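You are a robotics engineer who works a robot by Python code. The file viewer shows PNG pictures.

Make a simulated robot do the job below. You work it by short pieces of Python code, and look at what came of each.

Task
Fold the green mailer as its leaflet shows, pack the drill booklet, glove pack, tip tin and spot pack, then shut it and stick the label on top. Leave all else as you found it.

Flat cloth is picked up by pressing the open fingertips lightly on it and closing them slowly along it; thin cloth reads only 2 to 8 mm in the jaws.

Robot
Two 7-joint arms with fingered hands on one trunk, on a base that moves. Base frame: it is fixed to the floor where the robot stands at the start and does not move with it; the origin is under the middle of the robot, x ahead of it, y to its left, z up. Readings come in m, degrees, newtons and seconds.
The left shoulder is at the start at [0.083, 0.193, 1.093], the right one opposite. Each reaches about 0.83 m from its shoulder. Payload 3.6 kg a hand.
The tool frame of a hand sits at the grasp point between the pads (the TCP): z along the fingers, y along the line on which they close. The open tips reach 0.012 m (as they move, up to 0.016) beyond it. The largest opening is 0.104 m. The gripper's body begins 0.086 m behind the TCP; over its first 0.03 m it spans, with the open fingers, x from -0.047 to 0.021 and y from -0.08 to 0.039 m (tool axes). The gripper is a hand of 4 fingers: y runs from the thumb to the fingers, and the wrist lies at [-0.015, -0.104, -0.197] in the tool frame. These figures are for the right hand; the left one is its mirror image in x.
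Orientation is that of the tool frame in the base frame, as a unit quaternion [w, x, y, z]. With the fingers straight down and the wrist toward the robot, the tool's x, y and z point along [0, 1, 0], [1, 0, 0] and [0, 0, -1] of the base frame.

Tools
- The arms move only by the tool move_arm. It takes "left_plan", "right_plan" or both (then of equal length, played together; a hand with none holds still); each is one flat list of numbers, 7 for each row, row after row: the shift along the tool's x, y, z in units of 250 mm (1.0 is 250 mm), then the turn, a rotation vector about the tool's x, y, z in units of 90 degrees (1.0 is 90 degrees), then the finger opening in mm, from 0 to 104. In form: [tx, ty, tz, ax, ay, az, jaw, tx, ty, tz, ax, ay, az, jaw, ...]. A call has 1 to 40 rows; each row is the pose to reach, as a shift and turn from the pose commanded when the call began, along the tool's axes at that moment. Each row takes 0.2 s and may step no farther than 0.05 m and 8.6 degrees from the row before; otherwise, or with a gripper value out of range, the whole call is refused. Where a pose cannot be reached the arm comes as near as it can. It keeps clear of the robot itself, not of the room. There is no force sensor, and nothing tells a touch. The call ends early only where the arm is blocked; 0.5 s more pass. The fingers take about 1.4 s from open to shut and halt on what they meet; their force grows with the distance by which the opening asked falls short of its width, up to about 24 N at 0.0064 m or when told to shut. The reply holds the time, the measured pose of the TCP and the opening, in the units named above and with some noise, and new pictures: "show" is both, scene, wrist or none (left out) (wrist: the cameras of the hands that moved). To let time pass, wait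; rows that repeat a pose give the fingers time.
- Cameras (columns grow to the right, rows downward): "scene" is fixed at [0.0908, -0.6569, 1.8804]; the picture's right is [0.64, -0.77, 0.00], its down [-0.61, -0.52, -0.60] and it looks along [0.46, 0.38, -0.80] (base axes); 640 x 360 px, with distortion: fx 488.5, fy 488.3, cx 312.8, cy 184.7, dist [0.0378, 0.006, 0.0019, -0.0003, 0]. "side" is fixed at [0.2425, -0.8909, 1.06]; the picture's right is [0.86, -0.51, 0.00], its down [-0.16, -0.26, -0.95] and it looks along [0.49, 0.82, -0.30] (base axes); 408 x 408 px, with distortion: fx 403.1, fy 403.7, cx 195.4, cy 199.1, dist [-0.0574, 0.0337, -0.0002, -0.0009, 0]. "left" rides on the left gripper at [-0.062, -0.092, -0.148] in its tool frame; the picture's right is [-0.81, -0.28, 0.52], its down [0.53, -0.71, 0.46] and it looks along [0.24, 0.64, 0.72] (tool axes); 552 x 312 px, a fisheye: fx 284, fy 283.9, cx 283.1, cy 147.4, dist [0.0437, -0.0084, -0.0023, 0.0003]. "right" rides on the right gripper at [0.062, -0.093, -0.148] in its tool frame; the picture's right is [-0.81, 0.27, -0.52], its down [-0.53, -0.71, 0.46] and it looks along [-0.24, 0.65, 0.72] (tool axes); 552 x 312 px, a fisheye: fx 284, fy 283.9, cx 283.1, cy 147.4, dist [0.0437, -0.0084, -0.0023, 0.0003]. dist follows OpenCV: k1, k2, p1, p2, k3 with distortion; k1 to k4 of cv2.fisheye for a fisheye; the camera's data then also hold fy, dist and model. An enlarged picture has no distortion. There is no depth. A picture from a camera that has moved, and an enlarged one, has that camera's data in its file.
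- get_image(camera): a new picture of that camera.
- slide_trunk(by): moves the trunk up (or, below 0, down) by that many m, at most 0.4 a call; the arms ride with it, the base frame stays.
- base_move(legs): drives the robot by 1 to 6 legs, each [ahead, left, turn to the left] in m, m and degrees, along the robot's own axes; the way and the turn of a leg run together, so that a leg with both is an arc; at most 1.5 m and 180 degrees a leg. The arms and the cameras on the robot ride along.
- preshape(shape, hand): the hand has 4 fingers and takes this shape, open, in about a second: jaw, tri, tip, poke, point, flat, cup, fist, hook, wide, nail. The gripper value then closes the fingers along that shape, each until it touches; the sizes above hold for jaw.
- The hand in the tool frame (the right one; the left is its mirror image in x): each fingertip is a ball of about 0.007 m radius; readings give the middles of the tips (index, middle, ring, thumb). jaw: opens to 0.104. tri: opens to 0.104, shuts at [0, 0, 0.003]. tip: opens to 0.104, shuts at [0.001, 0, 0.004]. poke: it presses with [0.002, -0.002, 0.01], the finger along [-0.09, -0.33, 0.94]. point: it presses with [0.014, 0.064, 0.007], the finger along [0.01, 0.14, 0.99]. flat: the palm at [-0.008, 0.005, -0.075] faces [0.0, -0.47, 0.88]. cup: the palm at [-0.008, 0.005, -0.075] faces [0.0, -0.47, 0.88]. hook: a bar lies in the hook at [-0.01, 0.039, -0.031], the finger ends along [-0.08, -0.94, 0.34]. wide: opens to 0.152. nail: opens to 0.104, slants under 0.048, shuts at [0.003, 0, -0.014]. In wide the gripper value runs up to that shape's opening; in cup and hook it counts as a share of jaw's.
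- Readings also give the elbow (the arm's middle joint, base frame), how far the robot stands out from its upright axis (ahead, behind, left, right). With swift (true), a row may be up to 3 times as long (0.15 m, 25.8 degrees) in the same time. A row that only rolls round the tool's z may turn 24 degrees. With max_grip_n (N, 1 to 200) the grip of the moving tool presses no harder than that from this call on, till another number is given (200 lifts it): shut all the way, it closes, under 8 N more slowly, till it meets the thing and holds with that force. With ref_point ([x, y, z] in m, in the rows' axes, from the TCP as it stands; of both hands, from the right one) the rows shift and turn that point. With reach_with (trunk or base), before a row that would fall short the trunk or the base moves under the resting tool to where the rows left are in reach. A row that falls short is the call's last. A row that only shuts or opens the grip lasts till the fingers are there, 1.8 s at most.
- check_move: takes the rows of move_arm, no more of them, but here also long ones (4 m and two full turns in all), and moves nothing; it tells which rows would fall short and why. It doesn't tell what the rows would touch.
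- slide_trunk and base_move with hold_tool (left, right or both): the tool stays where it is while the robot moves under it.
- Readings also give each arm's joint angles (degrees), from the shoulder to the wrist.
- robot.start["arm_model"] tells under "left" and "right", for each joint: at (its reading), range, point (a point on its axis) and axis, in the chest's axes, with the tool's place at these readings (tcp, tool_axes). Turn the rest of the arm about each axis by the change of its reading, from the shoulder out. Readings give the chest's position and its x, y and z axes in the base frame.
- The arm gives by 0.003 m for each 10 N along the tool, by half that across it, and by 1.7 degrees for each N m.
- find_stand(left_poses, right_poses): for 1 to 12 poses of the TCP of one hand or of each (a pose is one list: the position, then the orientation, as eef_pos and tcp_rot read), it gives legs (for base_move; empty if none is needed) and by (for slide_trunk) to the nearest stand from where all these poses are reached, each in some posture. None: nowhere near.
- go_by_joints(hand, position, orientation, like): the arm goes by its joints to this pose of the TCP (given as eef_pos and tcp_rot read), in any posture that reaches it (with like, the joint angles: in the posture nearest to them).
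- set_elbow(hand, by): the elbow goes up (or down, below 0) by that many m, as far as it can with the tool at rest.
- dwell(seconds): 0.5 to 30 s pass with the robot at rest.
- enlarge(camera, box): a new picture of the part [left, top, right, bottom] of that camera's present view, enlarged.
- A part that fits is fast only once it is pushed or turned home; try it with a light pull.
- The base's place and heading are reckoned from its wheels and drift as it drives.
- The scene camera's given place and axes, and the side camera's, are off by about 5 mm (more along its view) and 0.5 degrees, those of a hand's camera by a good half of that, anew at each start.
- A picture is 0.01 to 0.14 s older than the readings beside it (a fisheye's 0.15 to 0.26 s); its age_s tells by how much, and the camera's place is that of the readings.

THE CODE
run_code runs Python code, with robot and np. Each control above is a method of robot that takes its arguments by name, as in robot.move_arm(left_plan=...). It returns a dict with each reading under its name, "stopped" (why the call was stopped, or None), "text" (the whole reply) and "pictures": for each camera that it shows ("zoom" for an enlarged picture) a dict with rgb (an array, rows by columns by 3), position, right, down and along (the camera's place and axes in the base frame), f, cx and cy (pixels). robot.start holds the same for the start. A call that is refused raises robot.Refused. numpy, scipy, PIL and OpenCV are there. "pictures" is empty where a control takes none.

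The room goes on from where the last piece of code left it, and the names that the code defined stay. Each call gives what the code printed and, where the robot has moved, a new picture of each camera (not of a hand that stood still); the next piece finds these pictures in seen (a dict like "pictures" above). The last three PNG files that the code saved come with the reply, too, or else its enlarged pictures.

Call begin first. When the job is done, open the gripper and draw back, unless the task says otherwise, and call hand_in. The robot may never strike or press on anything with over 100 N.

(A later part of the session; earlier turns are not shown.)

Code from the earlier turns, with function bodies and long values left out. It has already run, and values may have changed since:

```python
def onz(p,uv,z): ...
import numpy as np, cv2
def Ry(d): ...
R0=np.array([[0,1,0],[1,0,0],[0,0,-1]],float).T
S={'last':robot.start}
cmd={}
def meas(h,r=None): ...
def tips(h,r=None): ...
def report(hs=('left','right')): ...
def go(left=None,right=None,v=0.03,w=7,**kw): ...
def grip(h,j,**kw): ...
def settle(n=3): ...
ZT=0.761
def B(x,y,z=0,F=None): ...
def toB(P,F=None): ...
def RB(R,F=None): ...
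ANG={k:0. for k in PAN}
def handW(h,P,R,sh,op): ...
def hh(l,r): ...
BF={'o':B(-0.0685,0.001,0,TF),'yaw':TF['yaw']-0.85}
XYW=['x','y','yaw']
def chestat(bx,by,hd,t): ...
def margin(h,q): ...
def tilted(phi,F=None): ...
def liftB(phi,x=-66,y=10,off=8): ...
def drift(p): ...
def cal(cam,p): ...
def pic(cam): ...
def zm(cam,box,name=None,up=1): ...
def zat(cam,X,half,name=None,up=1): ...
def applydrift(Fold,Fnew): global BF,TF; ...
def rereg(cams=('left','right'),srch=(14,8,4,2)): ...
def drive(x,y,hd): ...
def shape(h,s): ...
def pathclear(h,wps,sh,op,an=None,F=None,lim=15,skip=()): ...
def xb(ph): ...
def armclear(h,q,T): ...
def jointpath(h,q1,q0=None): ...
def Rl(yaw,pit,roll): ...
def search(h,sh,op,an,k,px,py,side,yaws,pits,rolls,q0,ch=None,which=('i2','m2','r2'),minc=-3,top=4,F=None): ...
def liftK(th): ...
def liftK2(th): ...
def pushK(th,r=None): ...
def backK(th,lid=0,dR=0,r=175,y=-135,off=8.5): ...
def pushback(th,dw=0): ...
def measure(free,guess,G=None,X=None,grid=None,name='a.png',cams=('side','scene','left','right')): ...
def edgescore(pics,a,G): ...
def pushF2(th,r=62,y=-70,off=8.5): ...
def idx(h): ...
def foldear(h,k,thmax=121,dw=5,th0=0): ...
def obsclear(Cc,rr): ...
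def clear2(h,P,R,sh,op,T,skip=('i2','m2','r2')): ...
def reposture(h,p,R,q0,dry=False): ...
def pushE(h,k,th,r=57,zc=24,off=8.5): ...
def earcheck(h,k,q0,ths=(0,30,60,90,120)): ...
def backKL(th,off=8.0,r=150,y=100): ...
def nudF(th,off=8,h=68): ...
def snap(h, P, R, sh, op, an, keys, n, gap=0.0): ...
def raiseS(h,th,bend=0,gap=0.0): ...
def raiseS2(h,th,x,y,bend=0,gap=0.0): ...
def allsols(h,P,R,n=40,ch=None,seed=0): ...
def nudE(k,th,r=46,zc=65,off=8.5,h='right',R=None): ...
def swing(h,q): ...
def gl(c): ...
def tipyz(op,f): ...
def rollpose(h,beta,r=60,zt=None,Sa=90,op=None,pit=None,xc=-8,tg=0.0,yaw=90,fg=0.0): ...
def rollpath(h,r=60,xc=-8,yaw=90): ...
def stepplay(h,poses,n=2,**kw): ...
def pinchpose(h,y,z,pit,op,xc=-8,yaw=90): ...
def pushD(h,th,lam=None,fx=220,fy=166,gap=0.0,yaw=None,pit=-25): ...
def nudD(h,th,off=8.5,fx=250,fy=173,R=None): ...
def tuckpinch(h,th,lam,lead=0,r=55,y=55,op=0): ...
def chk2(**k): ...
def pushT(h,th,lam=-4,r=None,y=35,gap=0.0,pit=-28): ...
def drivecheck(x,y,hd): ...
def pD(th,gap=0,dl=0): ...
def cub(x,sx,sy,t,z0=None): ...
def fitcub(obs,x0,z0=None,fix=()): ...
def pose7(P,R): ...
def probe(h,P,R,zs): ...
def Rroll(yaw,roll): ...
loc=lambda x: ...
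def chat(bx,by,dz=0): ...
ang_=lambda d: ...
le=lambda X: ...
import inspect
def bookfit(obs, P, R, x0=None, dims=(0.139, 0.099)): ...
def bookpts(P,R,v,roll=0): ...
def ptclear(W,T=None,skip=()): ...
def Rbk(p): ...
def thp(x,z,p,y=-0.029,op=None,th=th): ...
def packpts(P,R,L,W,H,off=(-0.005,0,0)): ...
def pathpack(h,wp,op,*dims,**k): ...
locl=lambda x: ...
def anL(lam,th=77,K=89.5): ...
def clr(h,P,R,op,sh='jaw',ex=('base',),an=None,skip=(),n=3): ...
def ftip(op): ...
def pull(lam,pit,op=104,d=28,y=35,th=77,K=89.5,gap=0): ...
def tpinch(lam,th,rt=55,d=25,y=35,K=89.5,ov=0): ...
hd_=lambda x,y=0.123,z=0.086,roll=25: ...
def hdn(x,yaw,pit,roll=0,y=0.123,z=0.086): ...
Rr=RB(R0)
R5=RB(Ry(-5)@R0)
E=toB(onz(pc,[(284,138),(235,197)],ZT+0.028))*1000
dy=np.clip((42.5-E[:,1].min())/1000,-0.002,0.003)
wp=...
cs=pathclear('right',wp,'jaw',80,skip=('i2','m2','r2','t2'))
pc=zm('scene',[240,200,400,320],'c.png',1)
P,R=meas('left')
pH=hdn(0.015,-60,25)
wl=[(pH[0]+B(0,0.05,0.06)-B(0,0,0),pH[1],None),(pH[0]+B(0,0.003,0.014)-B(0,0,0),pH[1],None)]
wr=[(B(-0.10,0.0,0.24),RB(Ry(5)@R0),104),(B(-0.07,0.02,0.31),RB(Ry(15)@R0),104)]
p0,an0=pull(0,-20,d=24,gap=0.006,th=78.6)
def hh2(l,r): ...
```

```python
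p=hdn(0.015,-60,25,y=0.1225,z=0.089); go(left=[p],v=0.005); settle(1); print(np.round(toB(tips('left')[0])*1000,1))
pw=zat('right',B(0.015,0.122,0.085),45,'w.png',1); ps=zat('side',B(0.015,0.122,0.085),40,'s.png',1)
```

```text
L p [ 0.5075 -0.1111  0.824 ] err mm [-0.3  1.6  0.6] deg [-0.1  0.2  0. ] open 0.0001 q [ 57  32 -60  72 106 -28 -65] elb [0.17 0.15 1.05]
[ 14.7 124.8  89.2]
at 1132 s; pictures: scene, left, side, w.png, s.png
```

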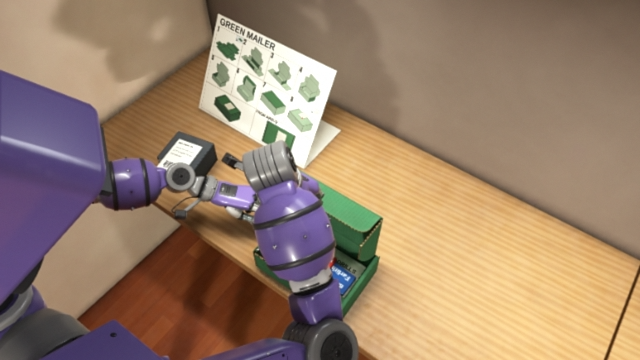

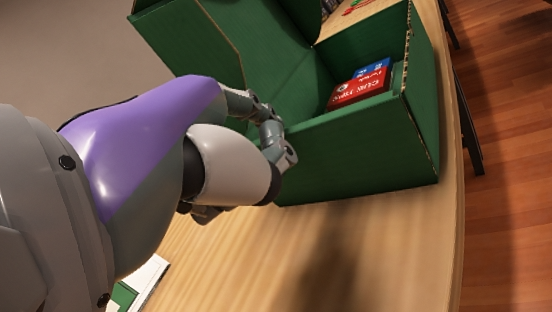

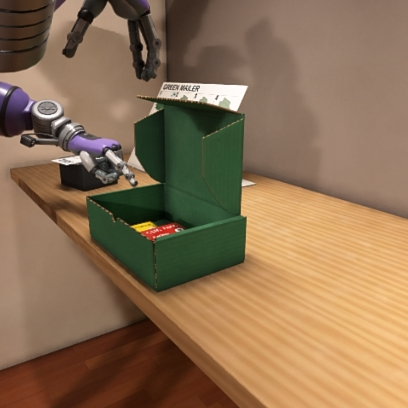

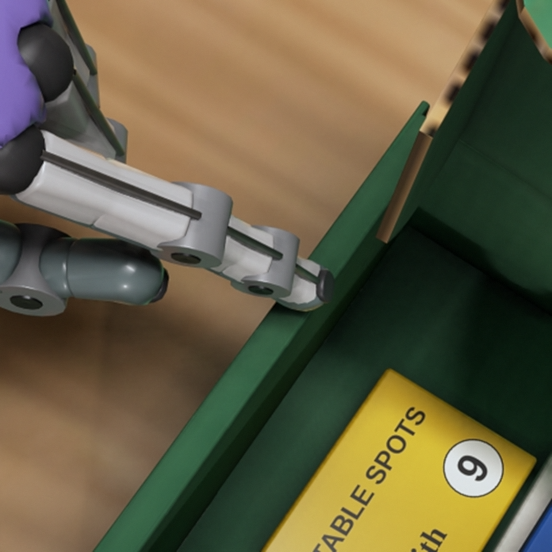

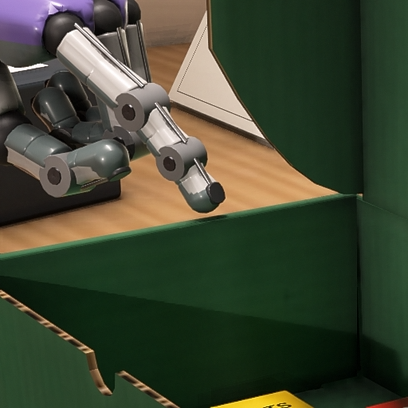

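```python
go(left=[hdn(0.015,-60,25,y=0.1215,z=0.087),hdn(0.015,-60,25,y=0.1215,z=0.0805)],v=0.004); settle(1); print(np.round(toB(tips('left')[0])*1000,1))
p0,an0=pull(0,-20,d=24,gap=0.006,th=77.5)
wr=[(p0[0]+B(0.002,0,0.055)-B(0,0,0),p0[1],None),(p0[0],p0[1],None)]
print(chk2(right=wr)); cs=pathclear('right',wr,'jaw',104)
if min(c[0] for c in cs)>3: go(right=wr,v=0.015,w=5); settle(1)
print(np.round(toB(tips('right'))*1000,1).tolist())
ps=zm('side',[90,40,290,240],'s.png',2)
```

```text
L p [ 0.5074 -0.1144  0.8178] err mm [-0.5 -0.7  2.9] deg [-0.4  0.1  0. ] open 0.0001 q [ 56  30 -58  70 108 -29 -69] elb [0.17 0.15 1.04]
[ 15.1 120.5  85.7]
every row is in reach /3
right min clearance (4.7, 'lid', 'i2') at 11 of 12
R p [ 0.5646 -0.2507  0.9989] err mm [ 1.9 -0.7 -1.4] deg [ 0.  -0.4  0.3] open 0.0978 q [ 86  21 -56  71  50 -92  38] elb [ 0.32 -0.45  1.16]
[[97.0, 43.3, 215.4], [97.3, 26.1, 214.3], [100.3, 8.9, 216.9], [-12.0, 36.3, 257.1]]
at 1140 s; pictures: scene, right, left, side, s.png
```

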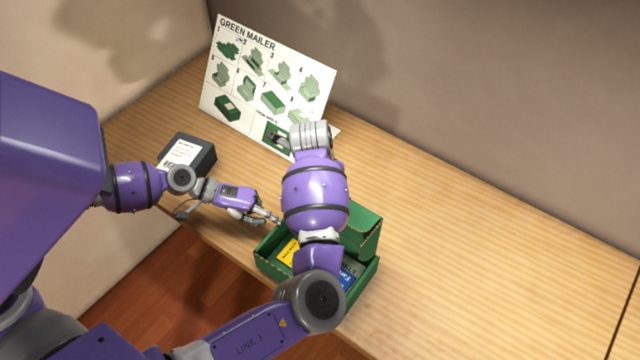

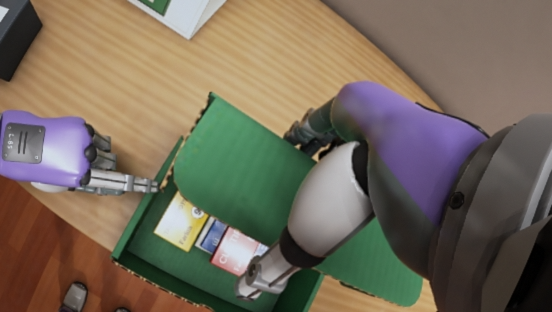

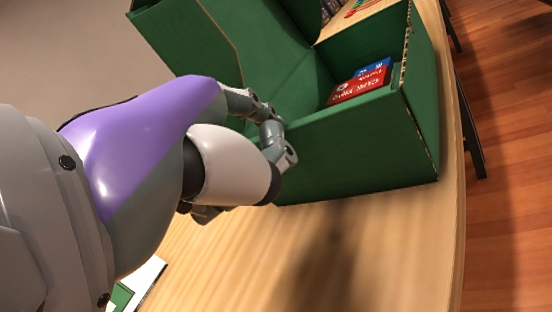

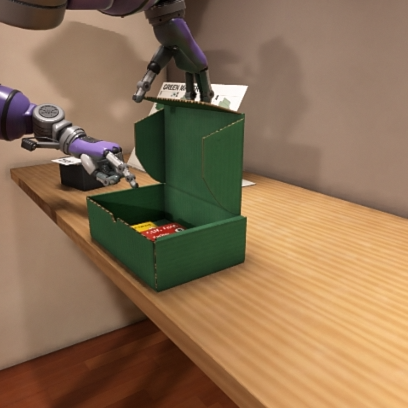

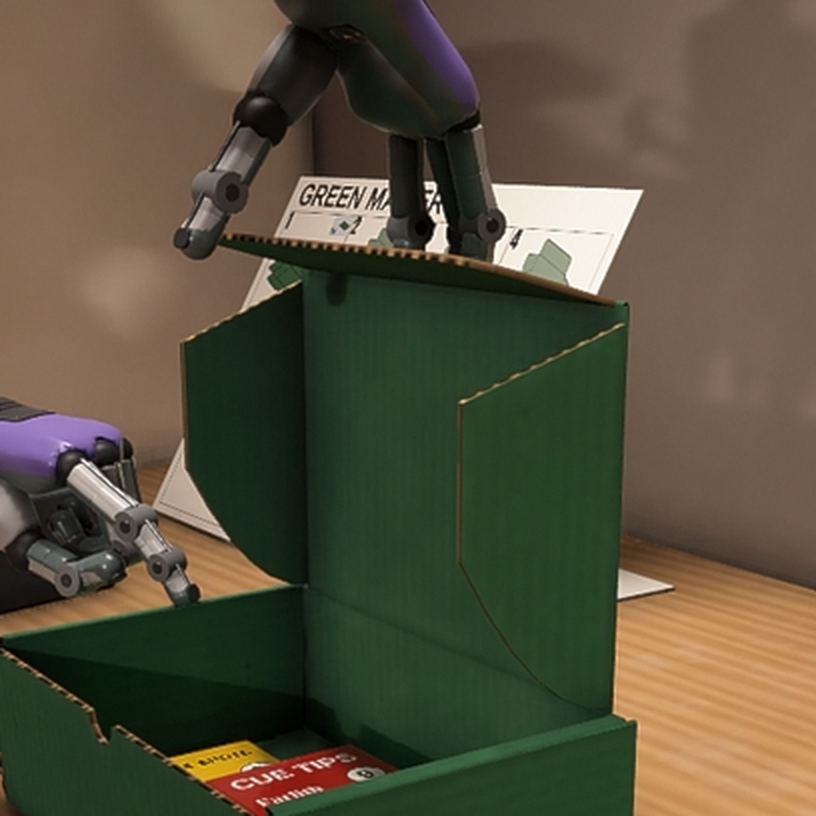

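```python
go(left=[hdn(0.015,-60,25,y=0.1215,z=0.089),hdn(0.015,-60,25,y=0.1245,z=0.089),hdn(0.015,-60,25,y=0.1245,z=0.086),hdn(0.015,-60,25,y=0.1255,z=0.0785)],v=0.004); settle(1); print(np.round(toB(tips('left')[0])*1000,1))
pw=zat('right',B(0.015,0.122,0.085),45,'w.png',1)
```

```text
L p [ 0.5074 -0.1087  0.8164] err mm [-0.1  1.   3.5] deg [-0.6 -0.   0.3] open 0.0 q [ 55  30 -57  70 108 -30 -70] elb [0.16 0.15 1.04]
[ 16.4 126.5  83.6]
at 1145 s; pictures: scene, left, side, w.png
```

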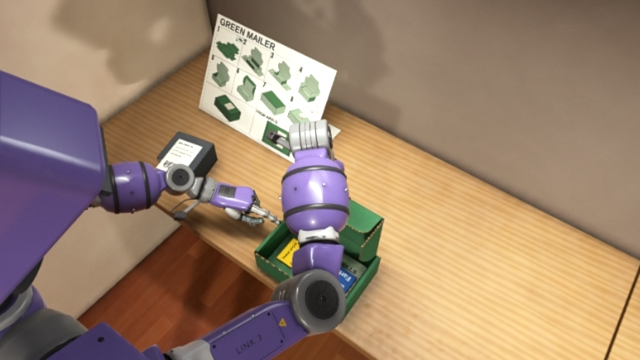

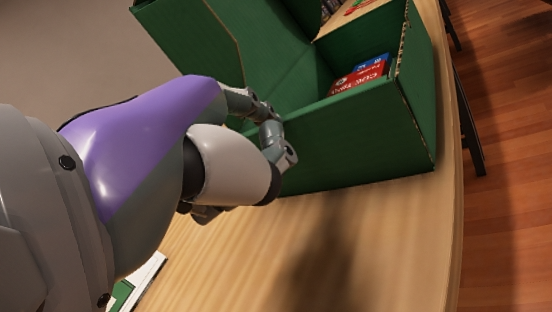

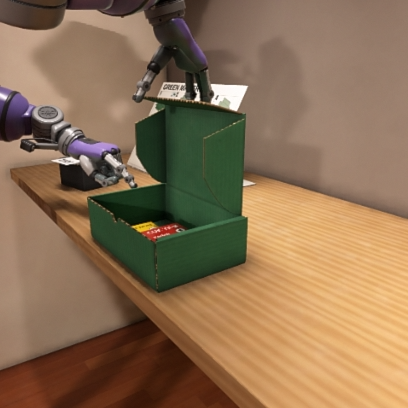

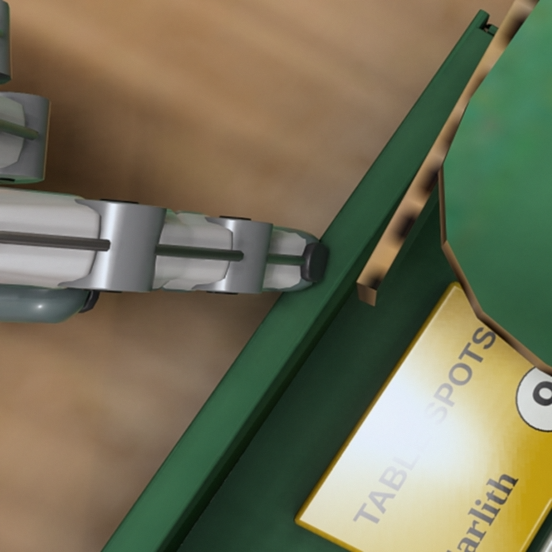

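```python
a=measure(XYW+['K','lid','tuck','dL','dR','SL'],ANG,BF,cams=('side','scene','left','right')); print(np.round(toB(tips('left')[0])*1000,1))
```

```text
score 557 box in table frame [-66.9   3.9   0. ] yaw 0.1 {} {'F': 89.4, 'K': 90.0, 'lid': -0.8, 'tuck': 78.0, 'eFL': 90.0, 'eKL': 90.0, 'dL': 96.0, 'SL': 90.3, 'PL': 90.1, 'IL': 90.1, 'eFR': 90.0, 'eKR': 90.0, 'dR': 99.7, 'SR': 90.0, 'PR': 90.0, 'IR': 90.0}
[ 15.3 129.6  83.6]
at 1147 s; pictures: a.png
```

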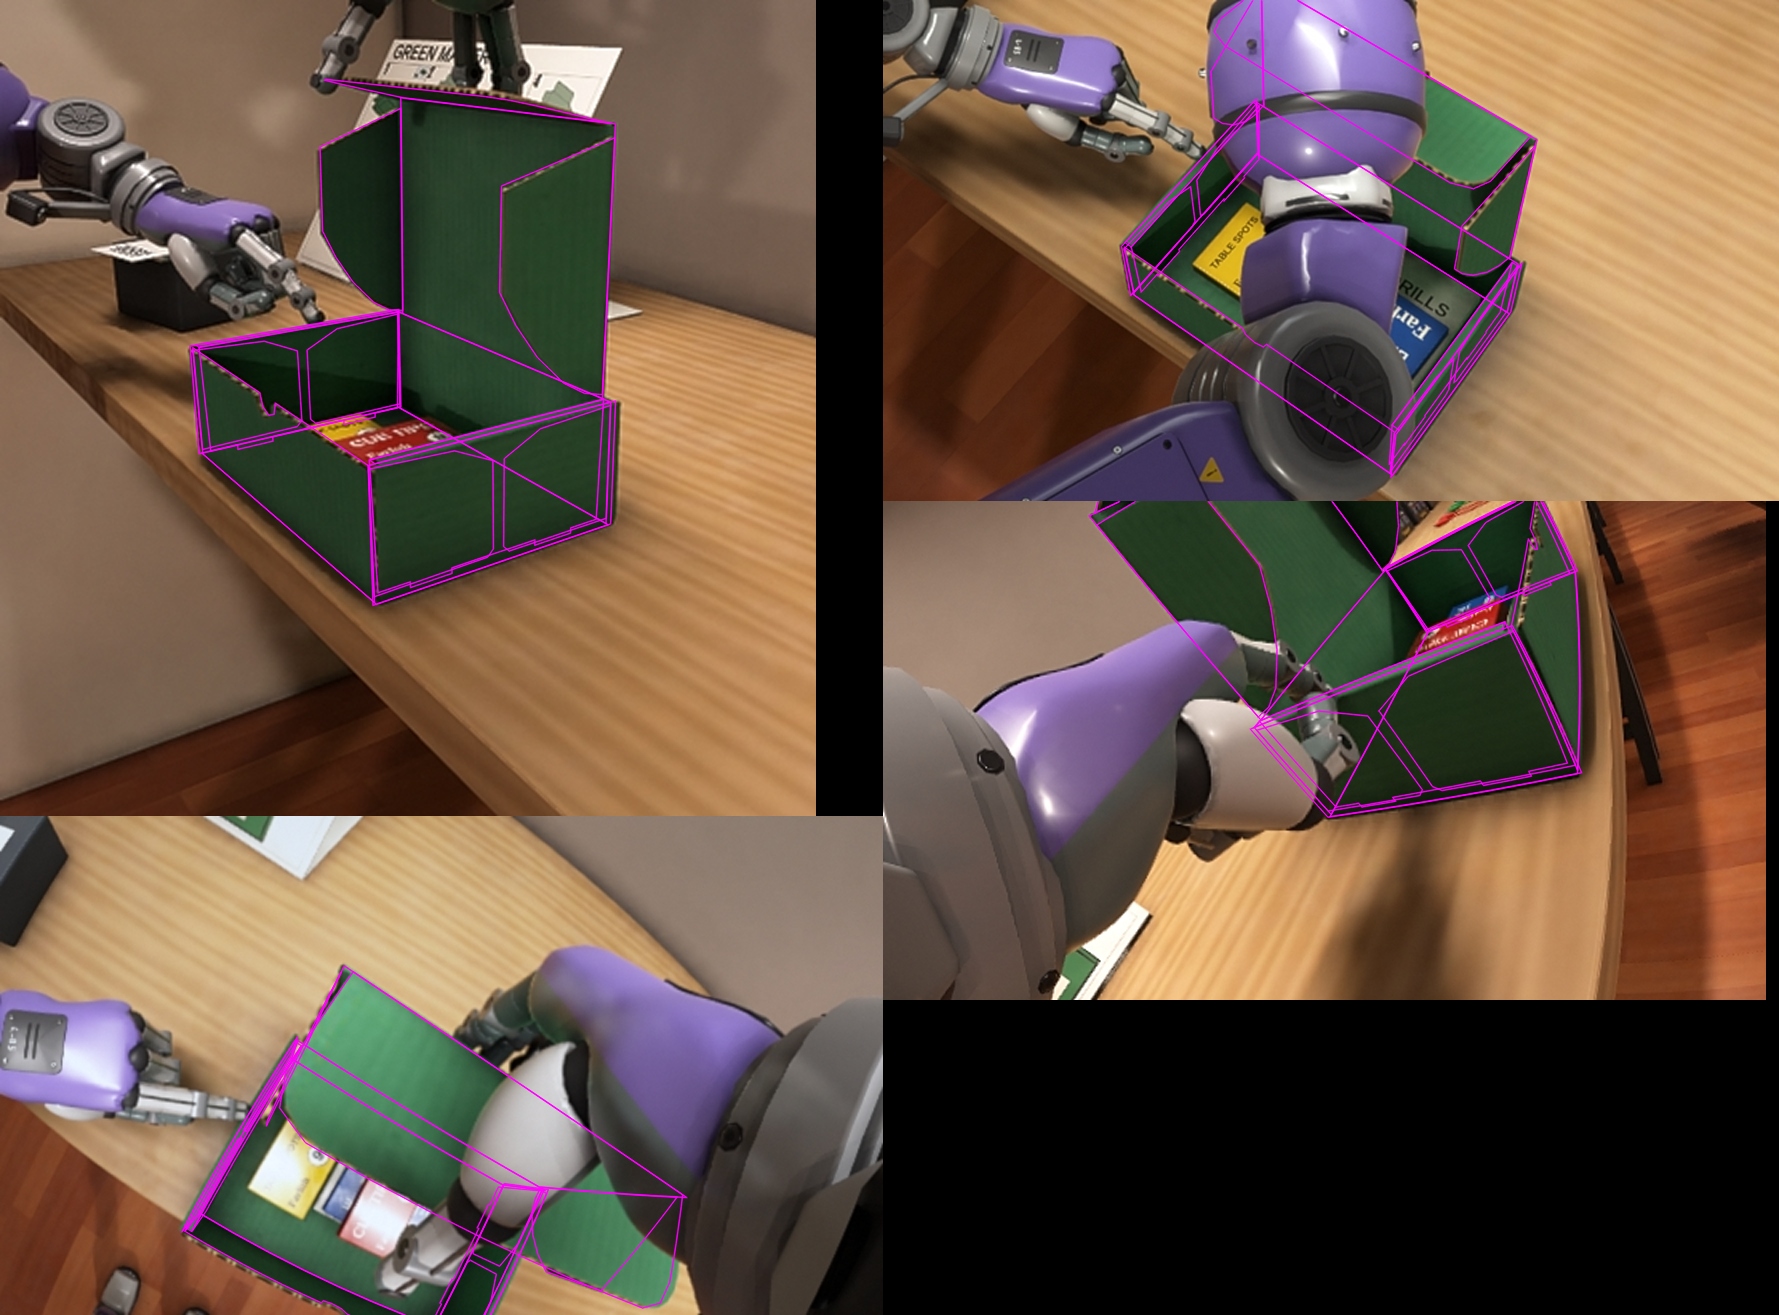

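```python
def seat(x=0.015,y=0.1222,zp=0.0785):
    yc=y
    go(left=[hdn(x,-60,25,y=toB(cmd['left'][0]+cmd['left'][1]@idx('left'))[1],z=0.092),hdn(x,-60,25,y=yc,z=0.092),hdn(x,-60,25,y=yc,z=0.0885)],v=0.005,quiet=True); settle(1)
    for i in range(3):
        tp=toB(tips('left')[0]); print(np.round(tp*1000,1))
        if abs(tp[1]-y)<0.0008: break
        yc-=(tp[1]-y); go(left=[hdn(x,-60,25,y=yc,z=0.0885)],v=0.005,quiet=True); settle(1)
    go(left=[hdn(x,-60,25,y=yc,z=0.084),hdn(x,-60,25,y=yc+0.0005,z=zp)],v=0.003); settle(1); print(np.round(toB(tips('left')[0])*1000,1))
seat()
pw=zat('right',B(0.015,0.122,0.085),45,'w.png',1)
```

```text
[ 14.2 123.3  87.1]
[ 15.3 122.8  88. ]
L p [ 0.509  -0.1157  0.8162] err mm [-0.6  0.8  3.3] deg [-0.8 -0.4  0.3] open 0.0001 q [ 55  30 -57  70 107 -29 -69] elb [0.16 0.14 1.04]
[ 14.4 120.9  84.2]
at 1155 s; pictures: scene, left, side, w.png
```

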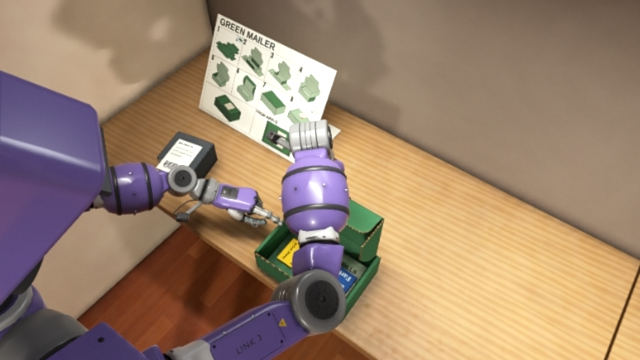

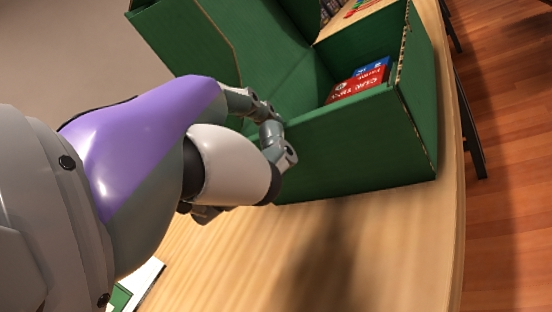

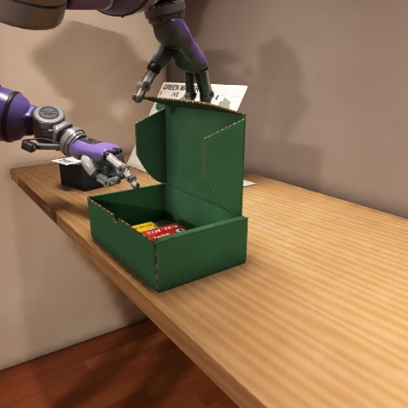

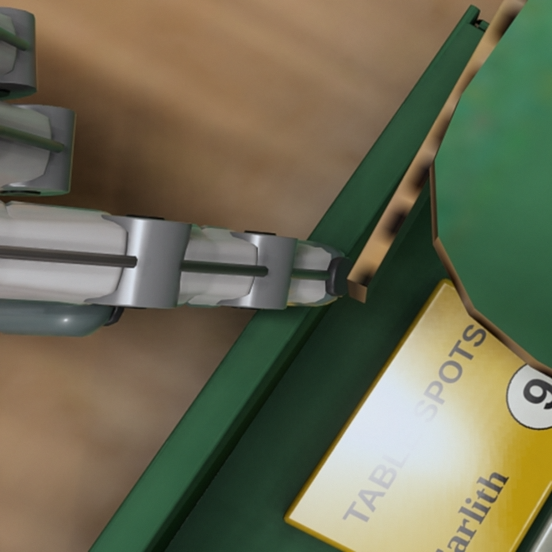

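```python
pitf=lambda l:np.interp(l,[0,15,30,45,55],[-20,-12,-2,6,10]); df=lambda l:np.interp(l,[0,15,30,45,55],[24,27,33,41,45])
def pl_(l): return pull(l,pitf(l),d=df(l),th=78)
fing=('i0','i1','i2','m0','m1','m2','r0','r1','r2')
for l in(0,10,20,30,40,50,55):
    p,an=pl_(l); print(l,clr('right',p[0],p[1],104,an=an,n=1,skip=fing),clr('right',p[0],p[1],104,an=an,n=2))
wr=[pl_(l)[0][:2]+(None,) for l in(0,5,10,15,20,25)]
print(chk2(right=wr)); go(right=wr,v=0.008,w=2.5); settle(1); print(np.round(toB(tips('left')[0])*1000,1))
a=measure(XYW+['K','lid','tuck','dL','dR'],dict(ANG,lid=24),BF,cams=('side','scene','left','right'),grid=[{'lid':20},{'lid':24}])
```

```text
0 [(14.3, 'tuck', 't2')] [(0.0, 'lid', 'i2'), (2.2, 'tuck', 'i1')]
10 [(15.9, 'tuck', 't2')] [(0.0, 'lid', 'i2'), (4.3, 'tuck', 'i1')]
20 [(16.5, 'tuck', 't2')] [(-0.0, 'lid', 'i2'), (6.2, 'tuck', 'i1')]
30 [(15.8, 'tuck', 't2')] [(-0.0, 'lid', 'i2'), (8.4, 'tuck', 'i1')]
40 [(15.1, 'tuck', 't2')] [(-0.0, 'lid', 'i2'), (12.1, 'tuck', 'i1')]
50 [(15.9, 'tuck', 't2')] [(0.0, 'lid', 'i2'), (15.9, 'tuck', 't2')]
55 [(17.3, 'tuck', 't2')] [(-0.0, 'lid', 'm2'), (17.3, 'tuck', 't2')]
every row is in reach /6
R p [ 0.4988 -0.2577  0.9715] err mm [0.7 0.7 1.1] deg [-0.  -0.2  0.2] open 0.0957 q [ 73  34 -57 106  36 -89  56] elb [ 0.27 -0.52  1.11]
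[ 15.8 121.9  86.4]
score 498 box in table frame [-66.7   3.1   0. ] yaw 0.2 {} {'F': 89.4, 'K': 90.0, 'lid': 24.1, 'tuck': 74.1, 'eFL': 90.0, 'eKL': 90.0, 'dL': 97.7, 'SL': 90.3, 'PL': 90.1, 'IL': 90.1, 'eFR': 90.0, 'eKR': 90.0, 'dR': 99.3, 'SR': 90.0, 'PR': 90.0, 'IR': 90.0}
at 1160 s; pictures: scene, right, left, side, a.png
```

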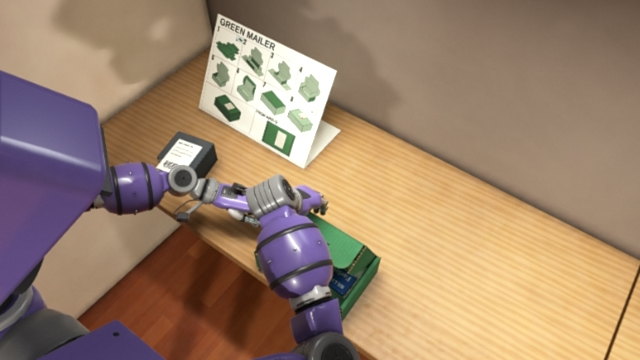

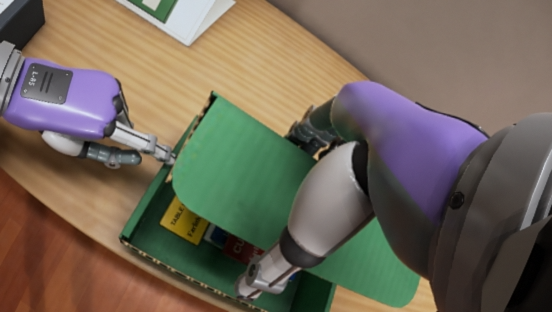

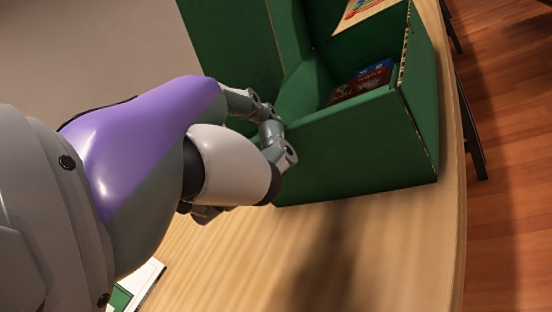

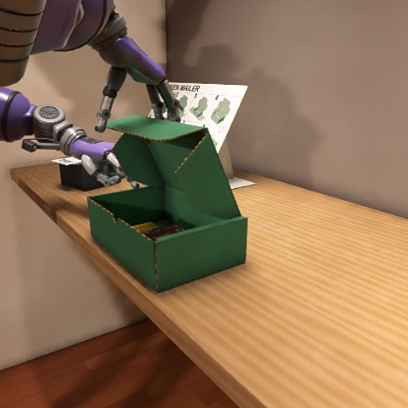

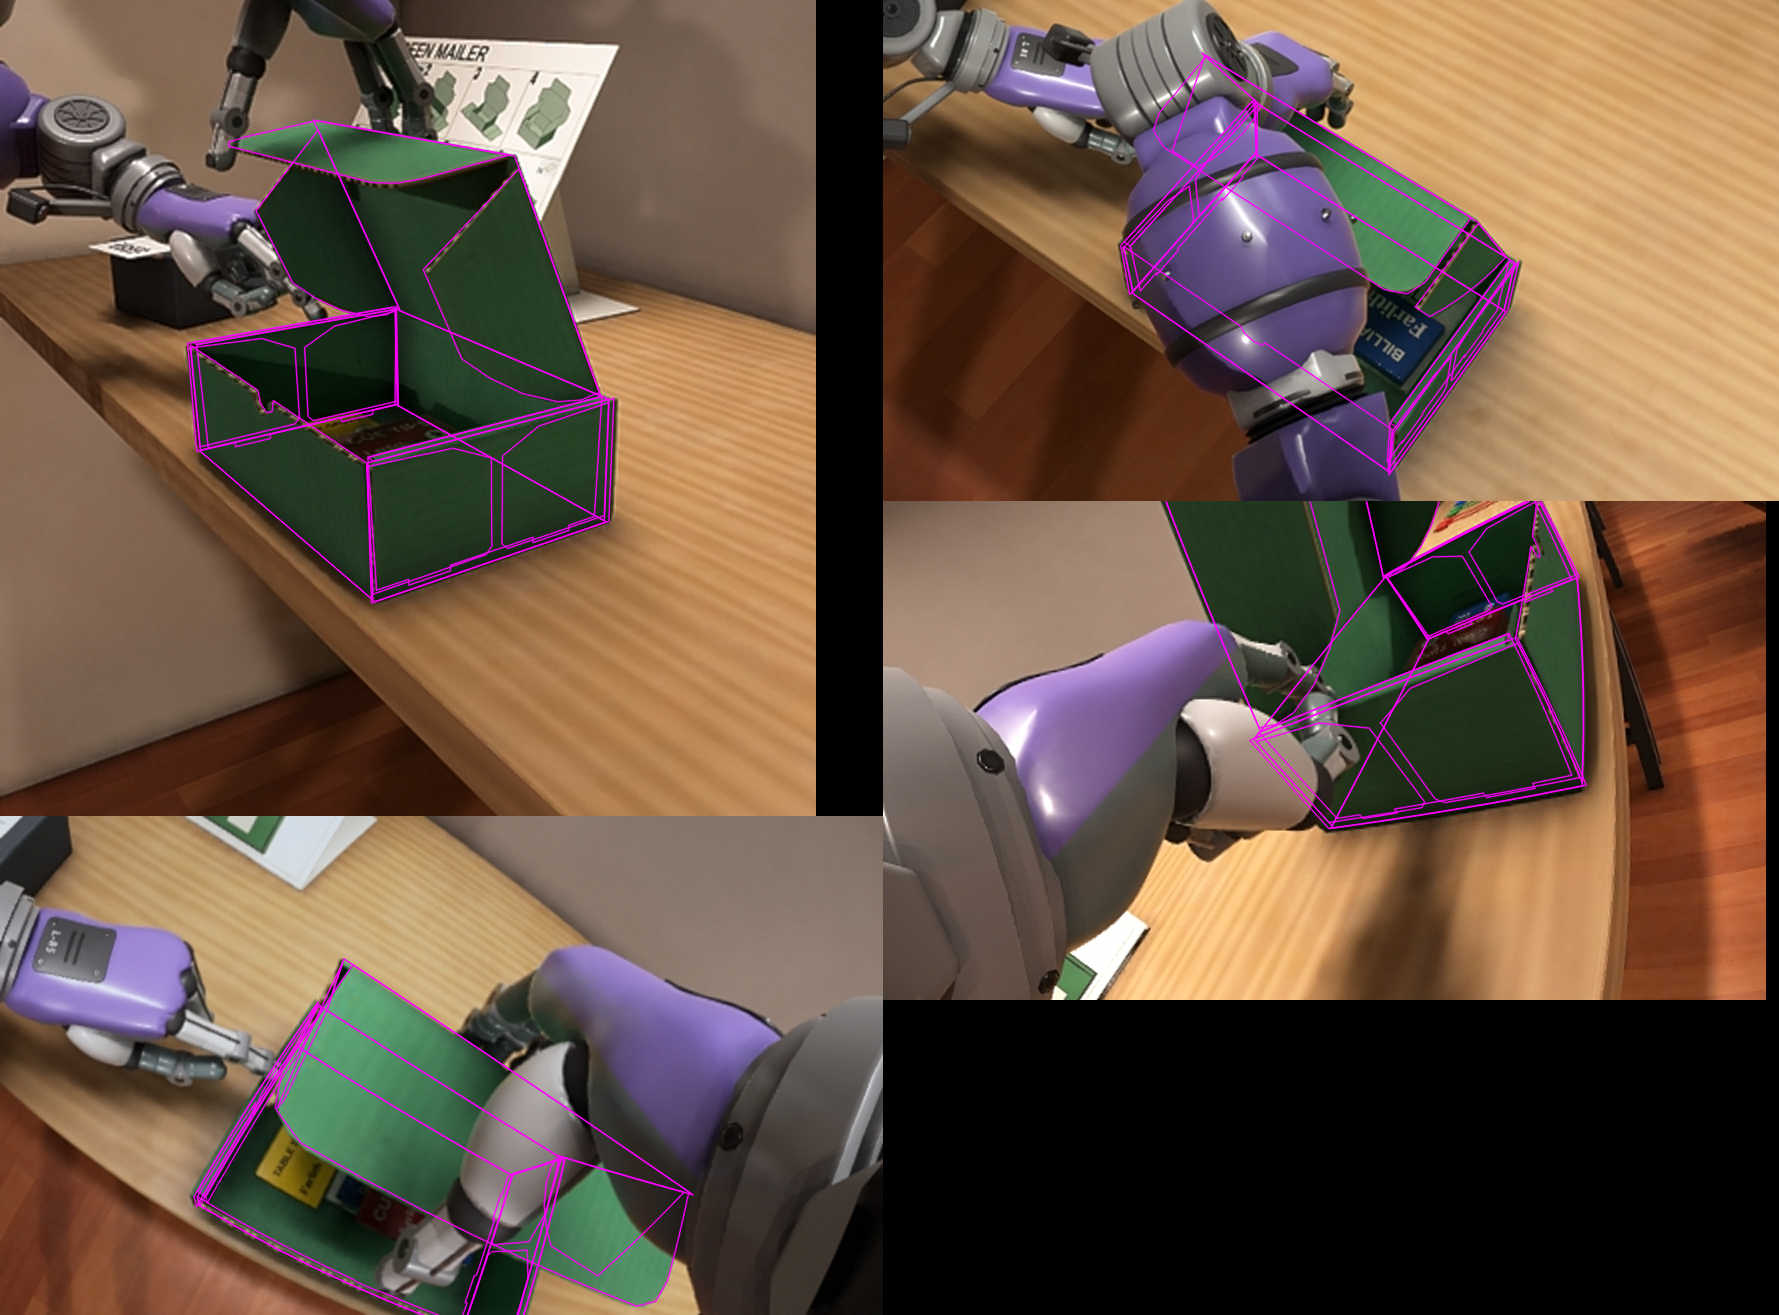

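```python
ANG['tuck']=77
wr=[pl_(l)[0][:2]+(None,) for l in(30,34,38,42)]
print(chk2(right=wr)); go(right=wr,v=0.008,w=2.5); settle(1); print(np.round(toB(tips('left')[0])*1000,1))
a=measure(XYW+['K','lid','tuck','dL','dR'],dict(ANG,lid=41),BF,cams=('side','scene','left','right'),grid=[{'lid':38},{'lid':41}])
```

```text
every row is in reach /4
R p [ 0.4703 -0.2602  0.9371] err mm [0.4 1.3 2. ] deg [-0.1 -0.2 -0. ] open 0.0975 q [ 64  39 -62 117  21 -83  65] elb [ 0.24 -0.54  1.09]
[ 15.3 122.8  85.8]
score 514 box in table frame [-67.3   3.6   0. ] yaw 0.2 {} {'F': 89.4, 'K': 89.1, 'lid': 42.0, 'tuck': 76.9, 'eFL': 90.0, 'eKL': 90.0, 'dL': 96.7, 'SL': 90.3, 'PL': 90.1, 'IL': 90.1, 'eFR': 90.0, 'eKR': 90.0, 'dR': 102.4, 'SR': 90.0, 'PR': 90.0, 'IR': 90.0}
at 1166 s; pictures: scene, right, left, side, a.png
```

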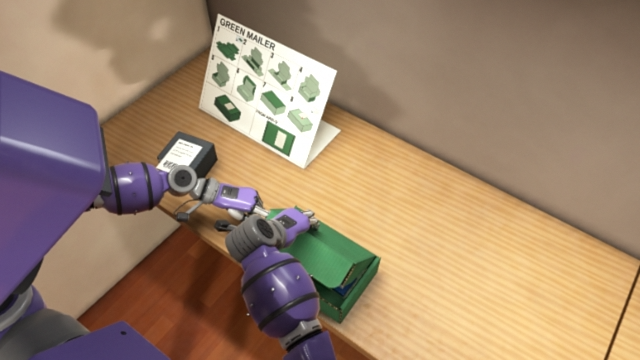

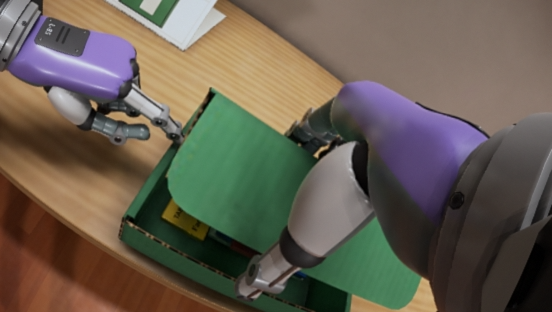

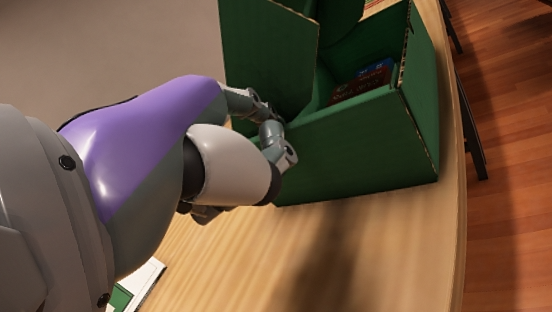

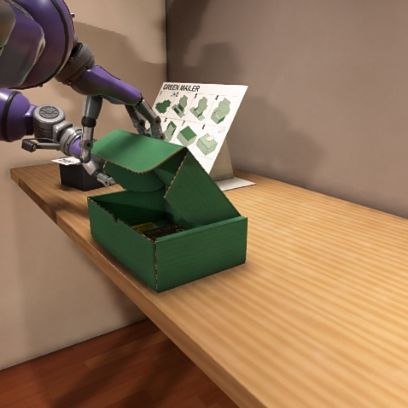

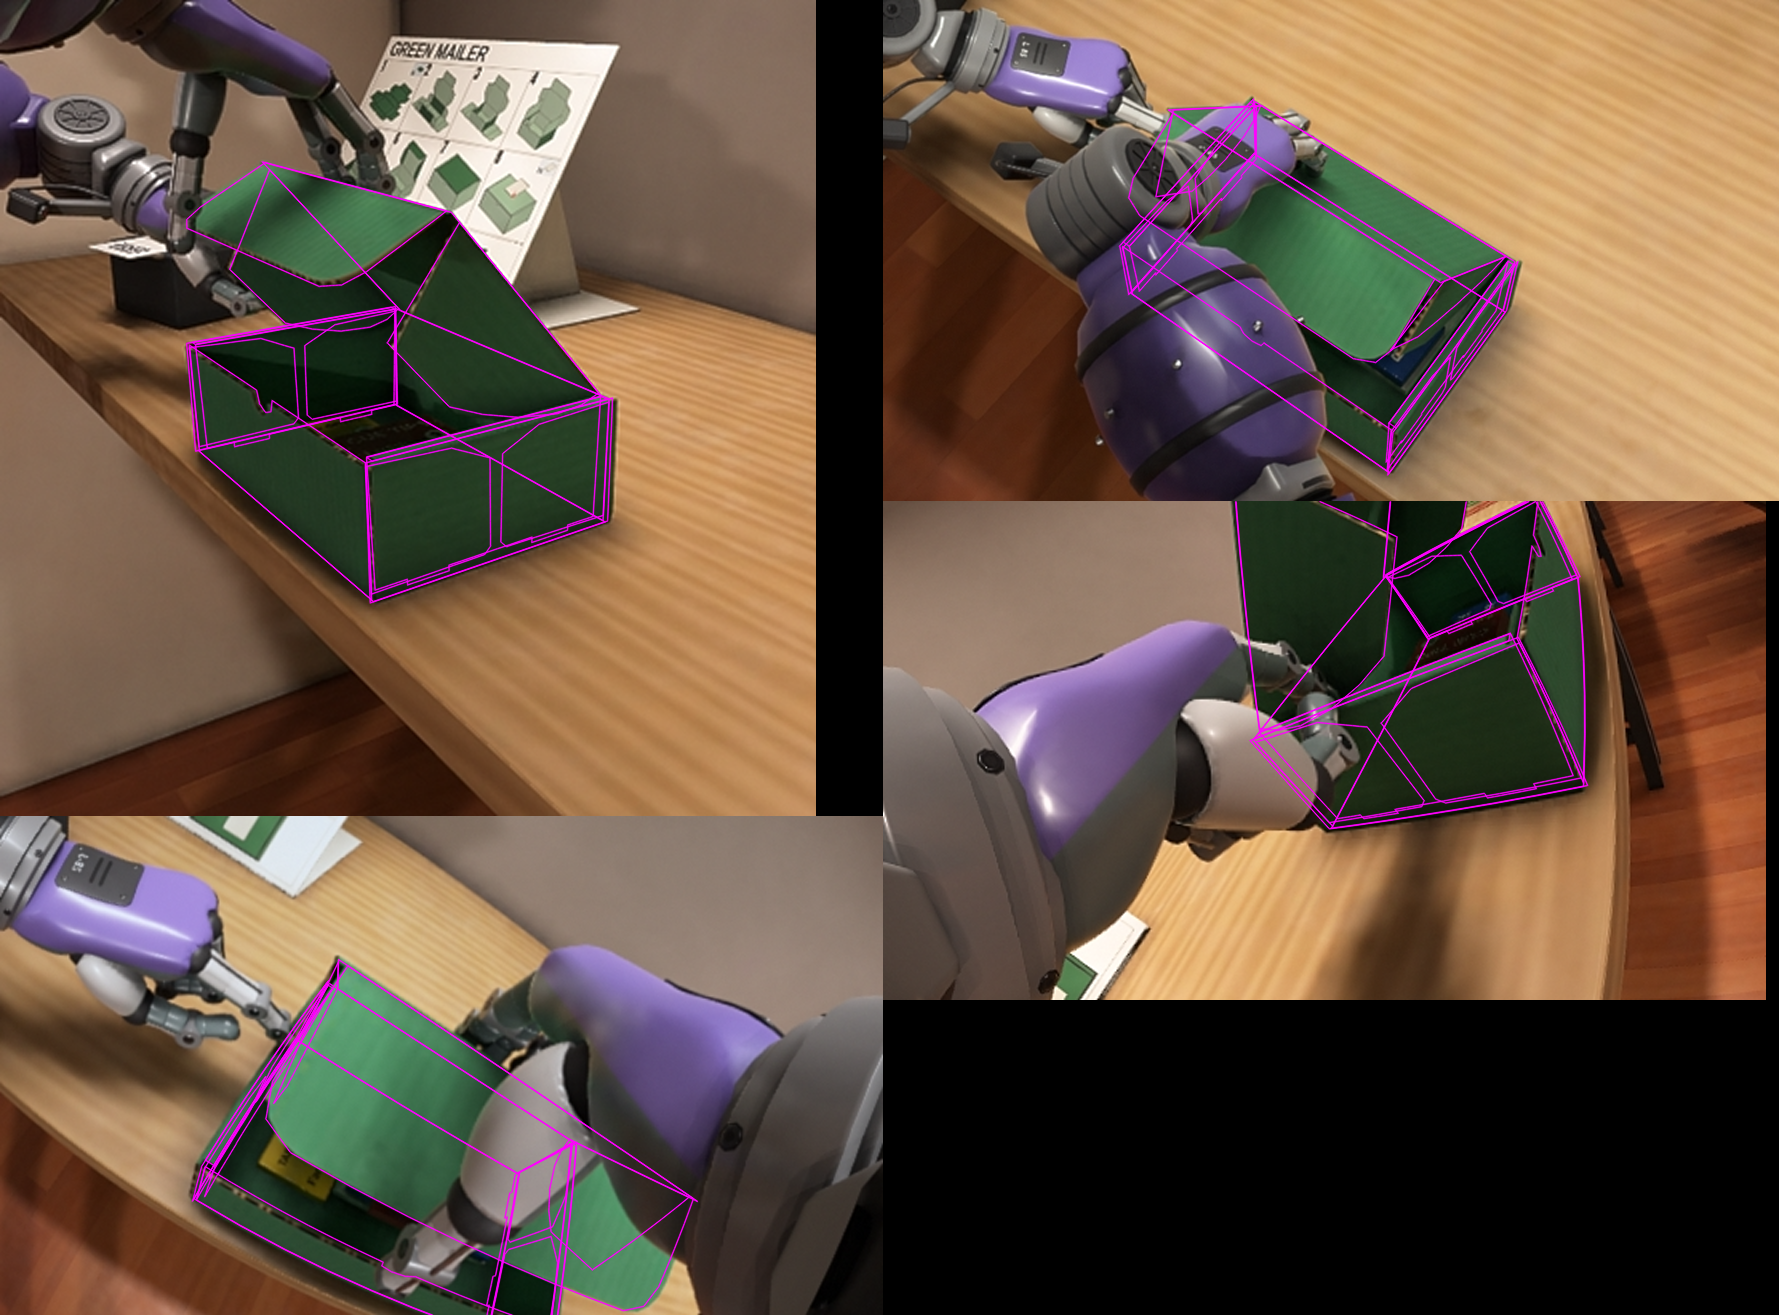

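```python
ANG['dR']=99.5
ps_=[pull(l,pitf(l),d=df(l),th=77,K=89.2)[0] for l in(46,50,54,57)]
for op in(98,92,86,80):
    p,an=pull(57,10,op=op,d=45,th=77,K=89.2); ps_.append(p); print(op,clr('right',p[0],p[1],op,an=an,n=1,skip=fing),clr('right',p[0],p[1],op,an=an,n=1))
print(chk2(right=[p[:2]+(None,) for p in ps_]))
stepplay('right',ps_,n=2); settle(1); report(['right']); print(np.round(toB(tips('left')[0])*1000,1),np.round(toB(tips('right'))*1000,1).tolist())
a=measure(XYW+['K','lid','tuck'],dict(ANG,lid=57),BF,cams=('side','scene','left','right'),grid=[{'lid':54},{'lid':57}])
```

```text
98 [(14.6, 'tuck', 't2')] [(0.0, 'lid', 'm2')]
92 [(11.0, 'tuck', 't2')] [(-0.0, 'lid', 'm2')]
86 [(7.6, 'tuck', 't2')] [(0.0, 'lid', 'm2')]
80 [(4.2, 'tuck', 't2')] [(-0.0, 'lid', 'm2')]
every row is in reach /8
R p [ 0.465  -0.2624  0.905 ] err mm [ 0.6 -1.  -0.7] deg [-0.1 -0.2 -0.1] open 0.0899 q [ 58  40 -64 117   9 -78  69] elb [ 0.21 -0.55  1.07]
R p [ 0.4652 -0.2624  0.9049] err mm [ 0.8 -1.  -0.8] deg [-0.1 -0.2 -0.1] open 0.0878 q [ 58  40 -64 117   9 -78  69] elb [ 0.21 -0.55  1.07]
[ 16.6 121.1  86.1] [[-7.1, 42.3, 147.9], [-4.2, 26.4, 148.7], [-8.7, 9.3, 152.5], [-100.5, 36.7, 132.6]]
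score 473 box in table frame [-67.1   3.3   0. ] yaw 0.1 {} {'F': 89.4, 'K': 89.3, 'lid': 56.0, 'tuck': 80.1, 'eFL': 90.0, 'eKL': 90.0, 'dL': 96.7, 'SL': 90.3, 'PL': 90.1, 'IL': 90.1, 'eFR': 90.0, 'eKR': 90.0, 'dR': 99.5, 'SR': 90.0, 'PR': 90.0, 'IR': 90.0}
at 1170 s; pictures: scene, right, side, a.png
```

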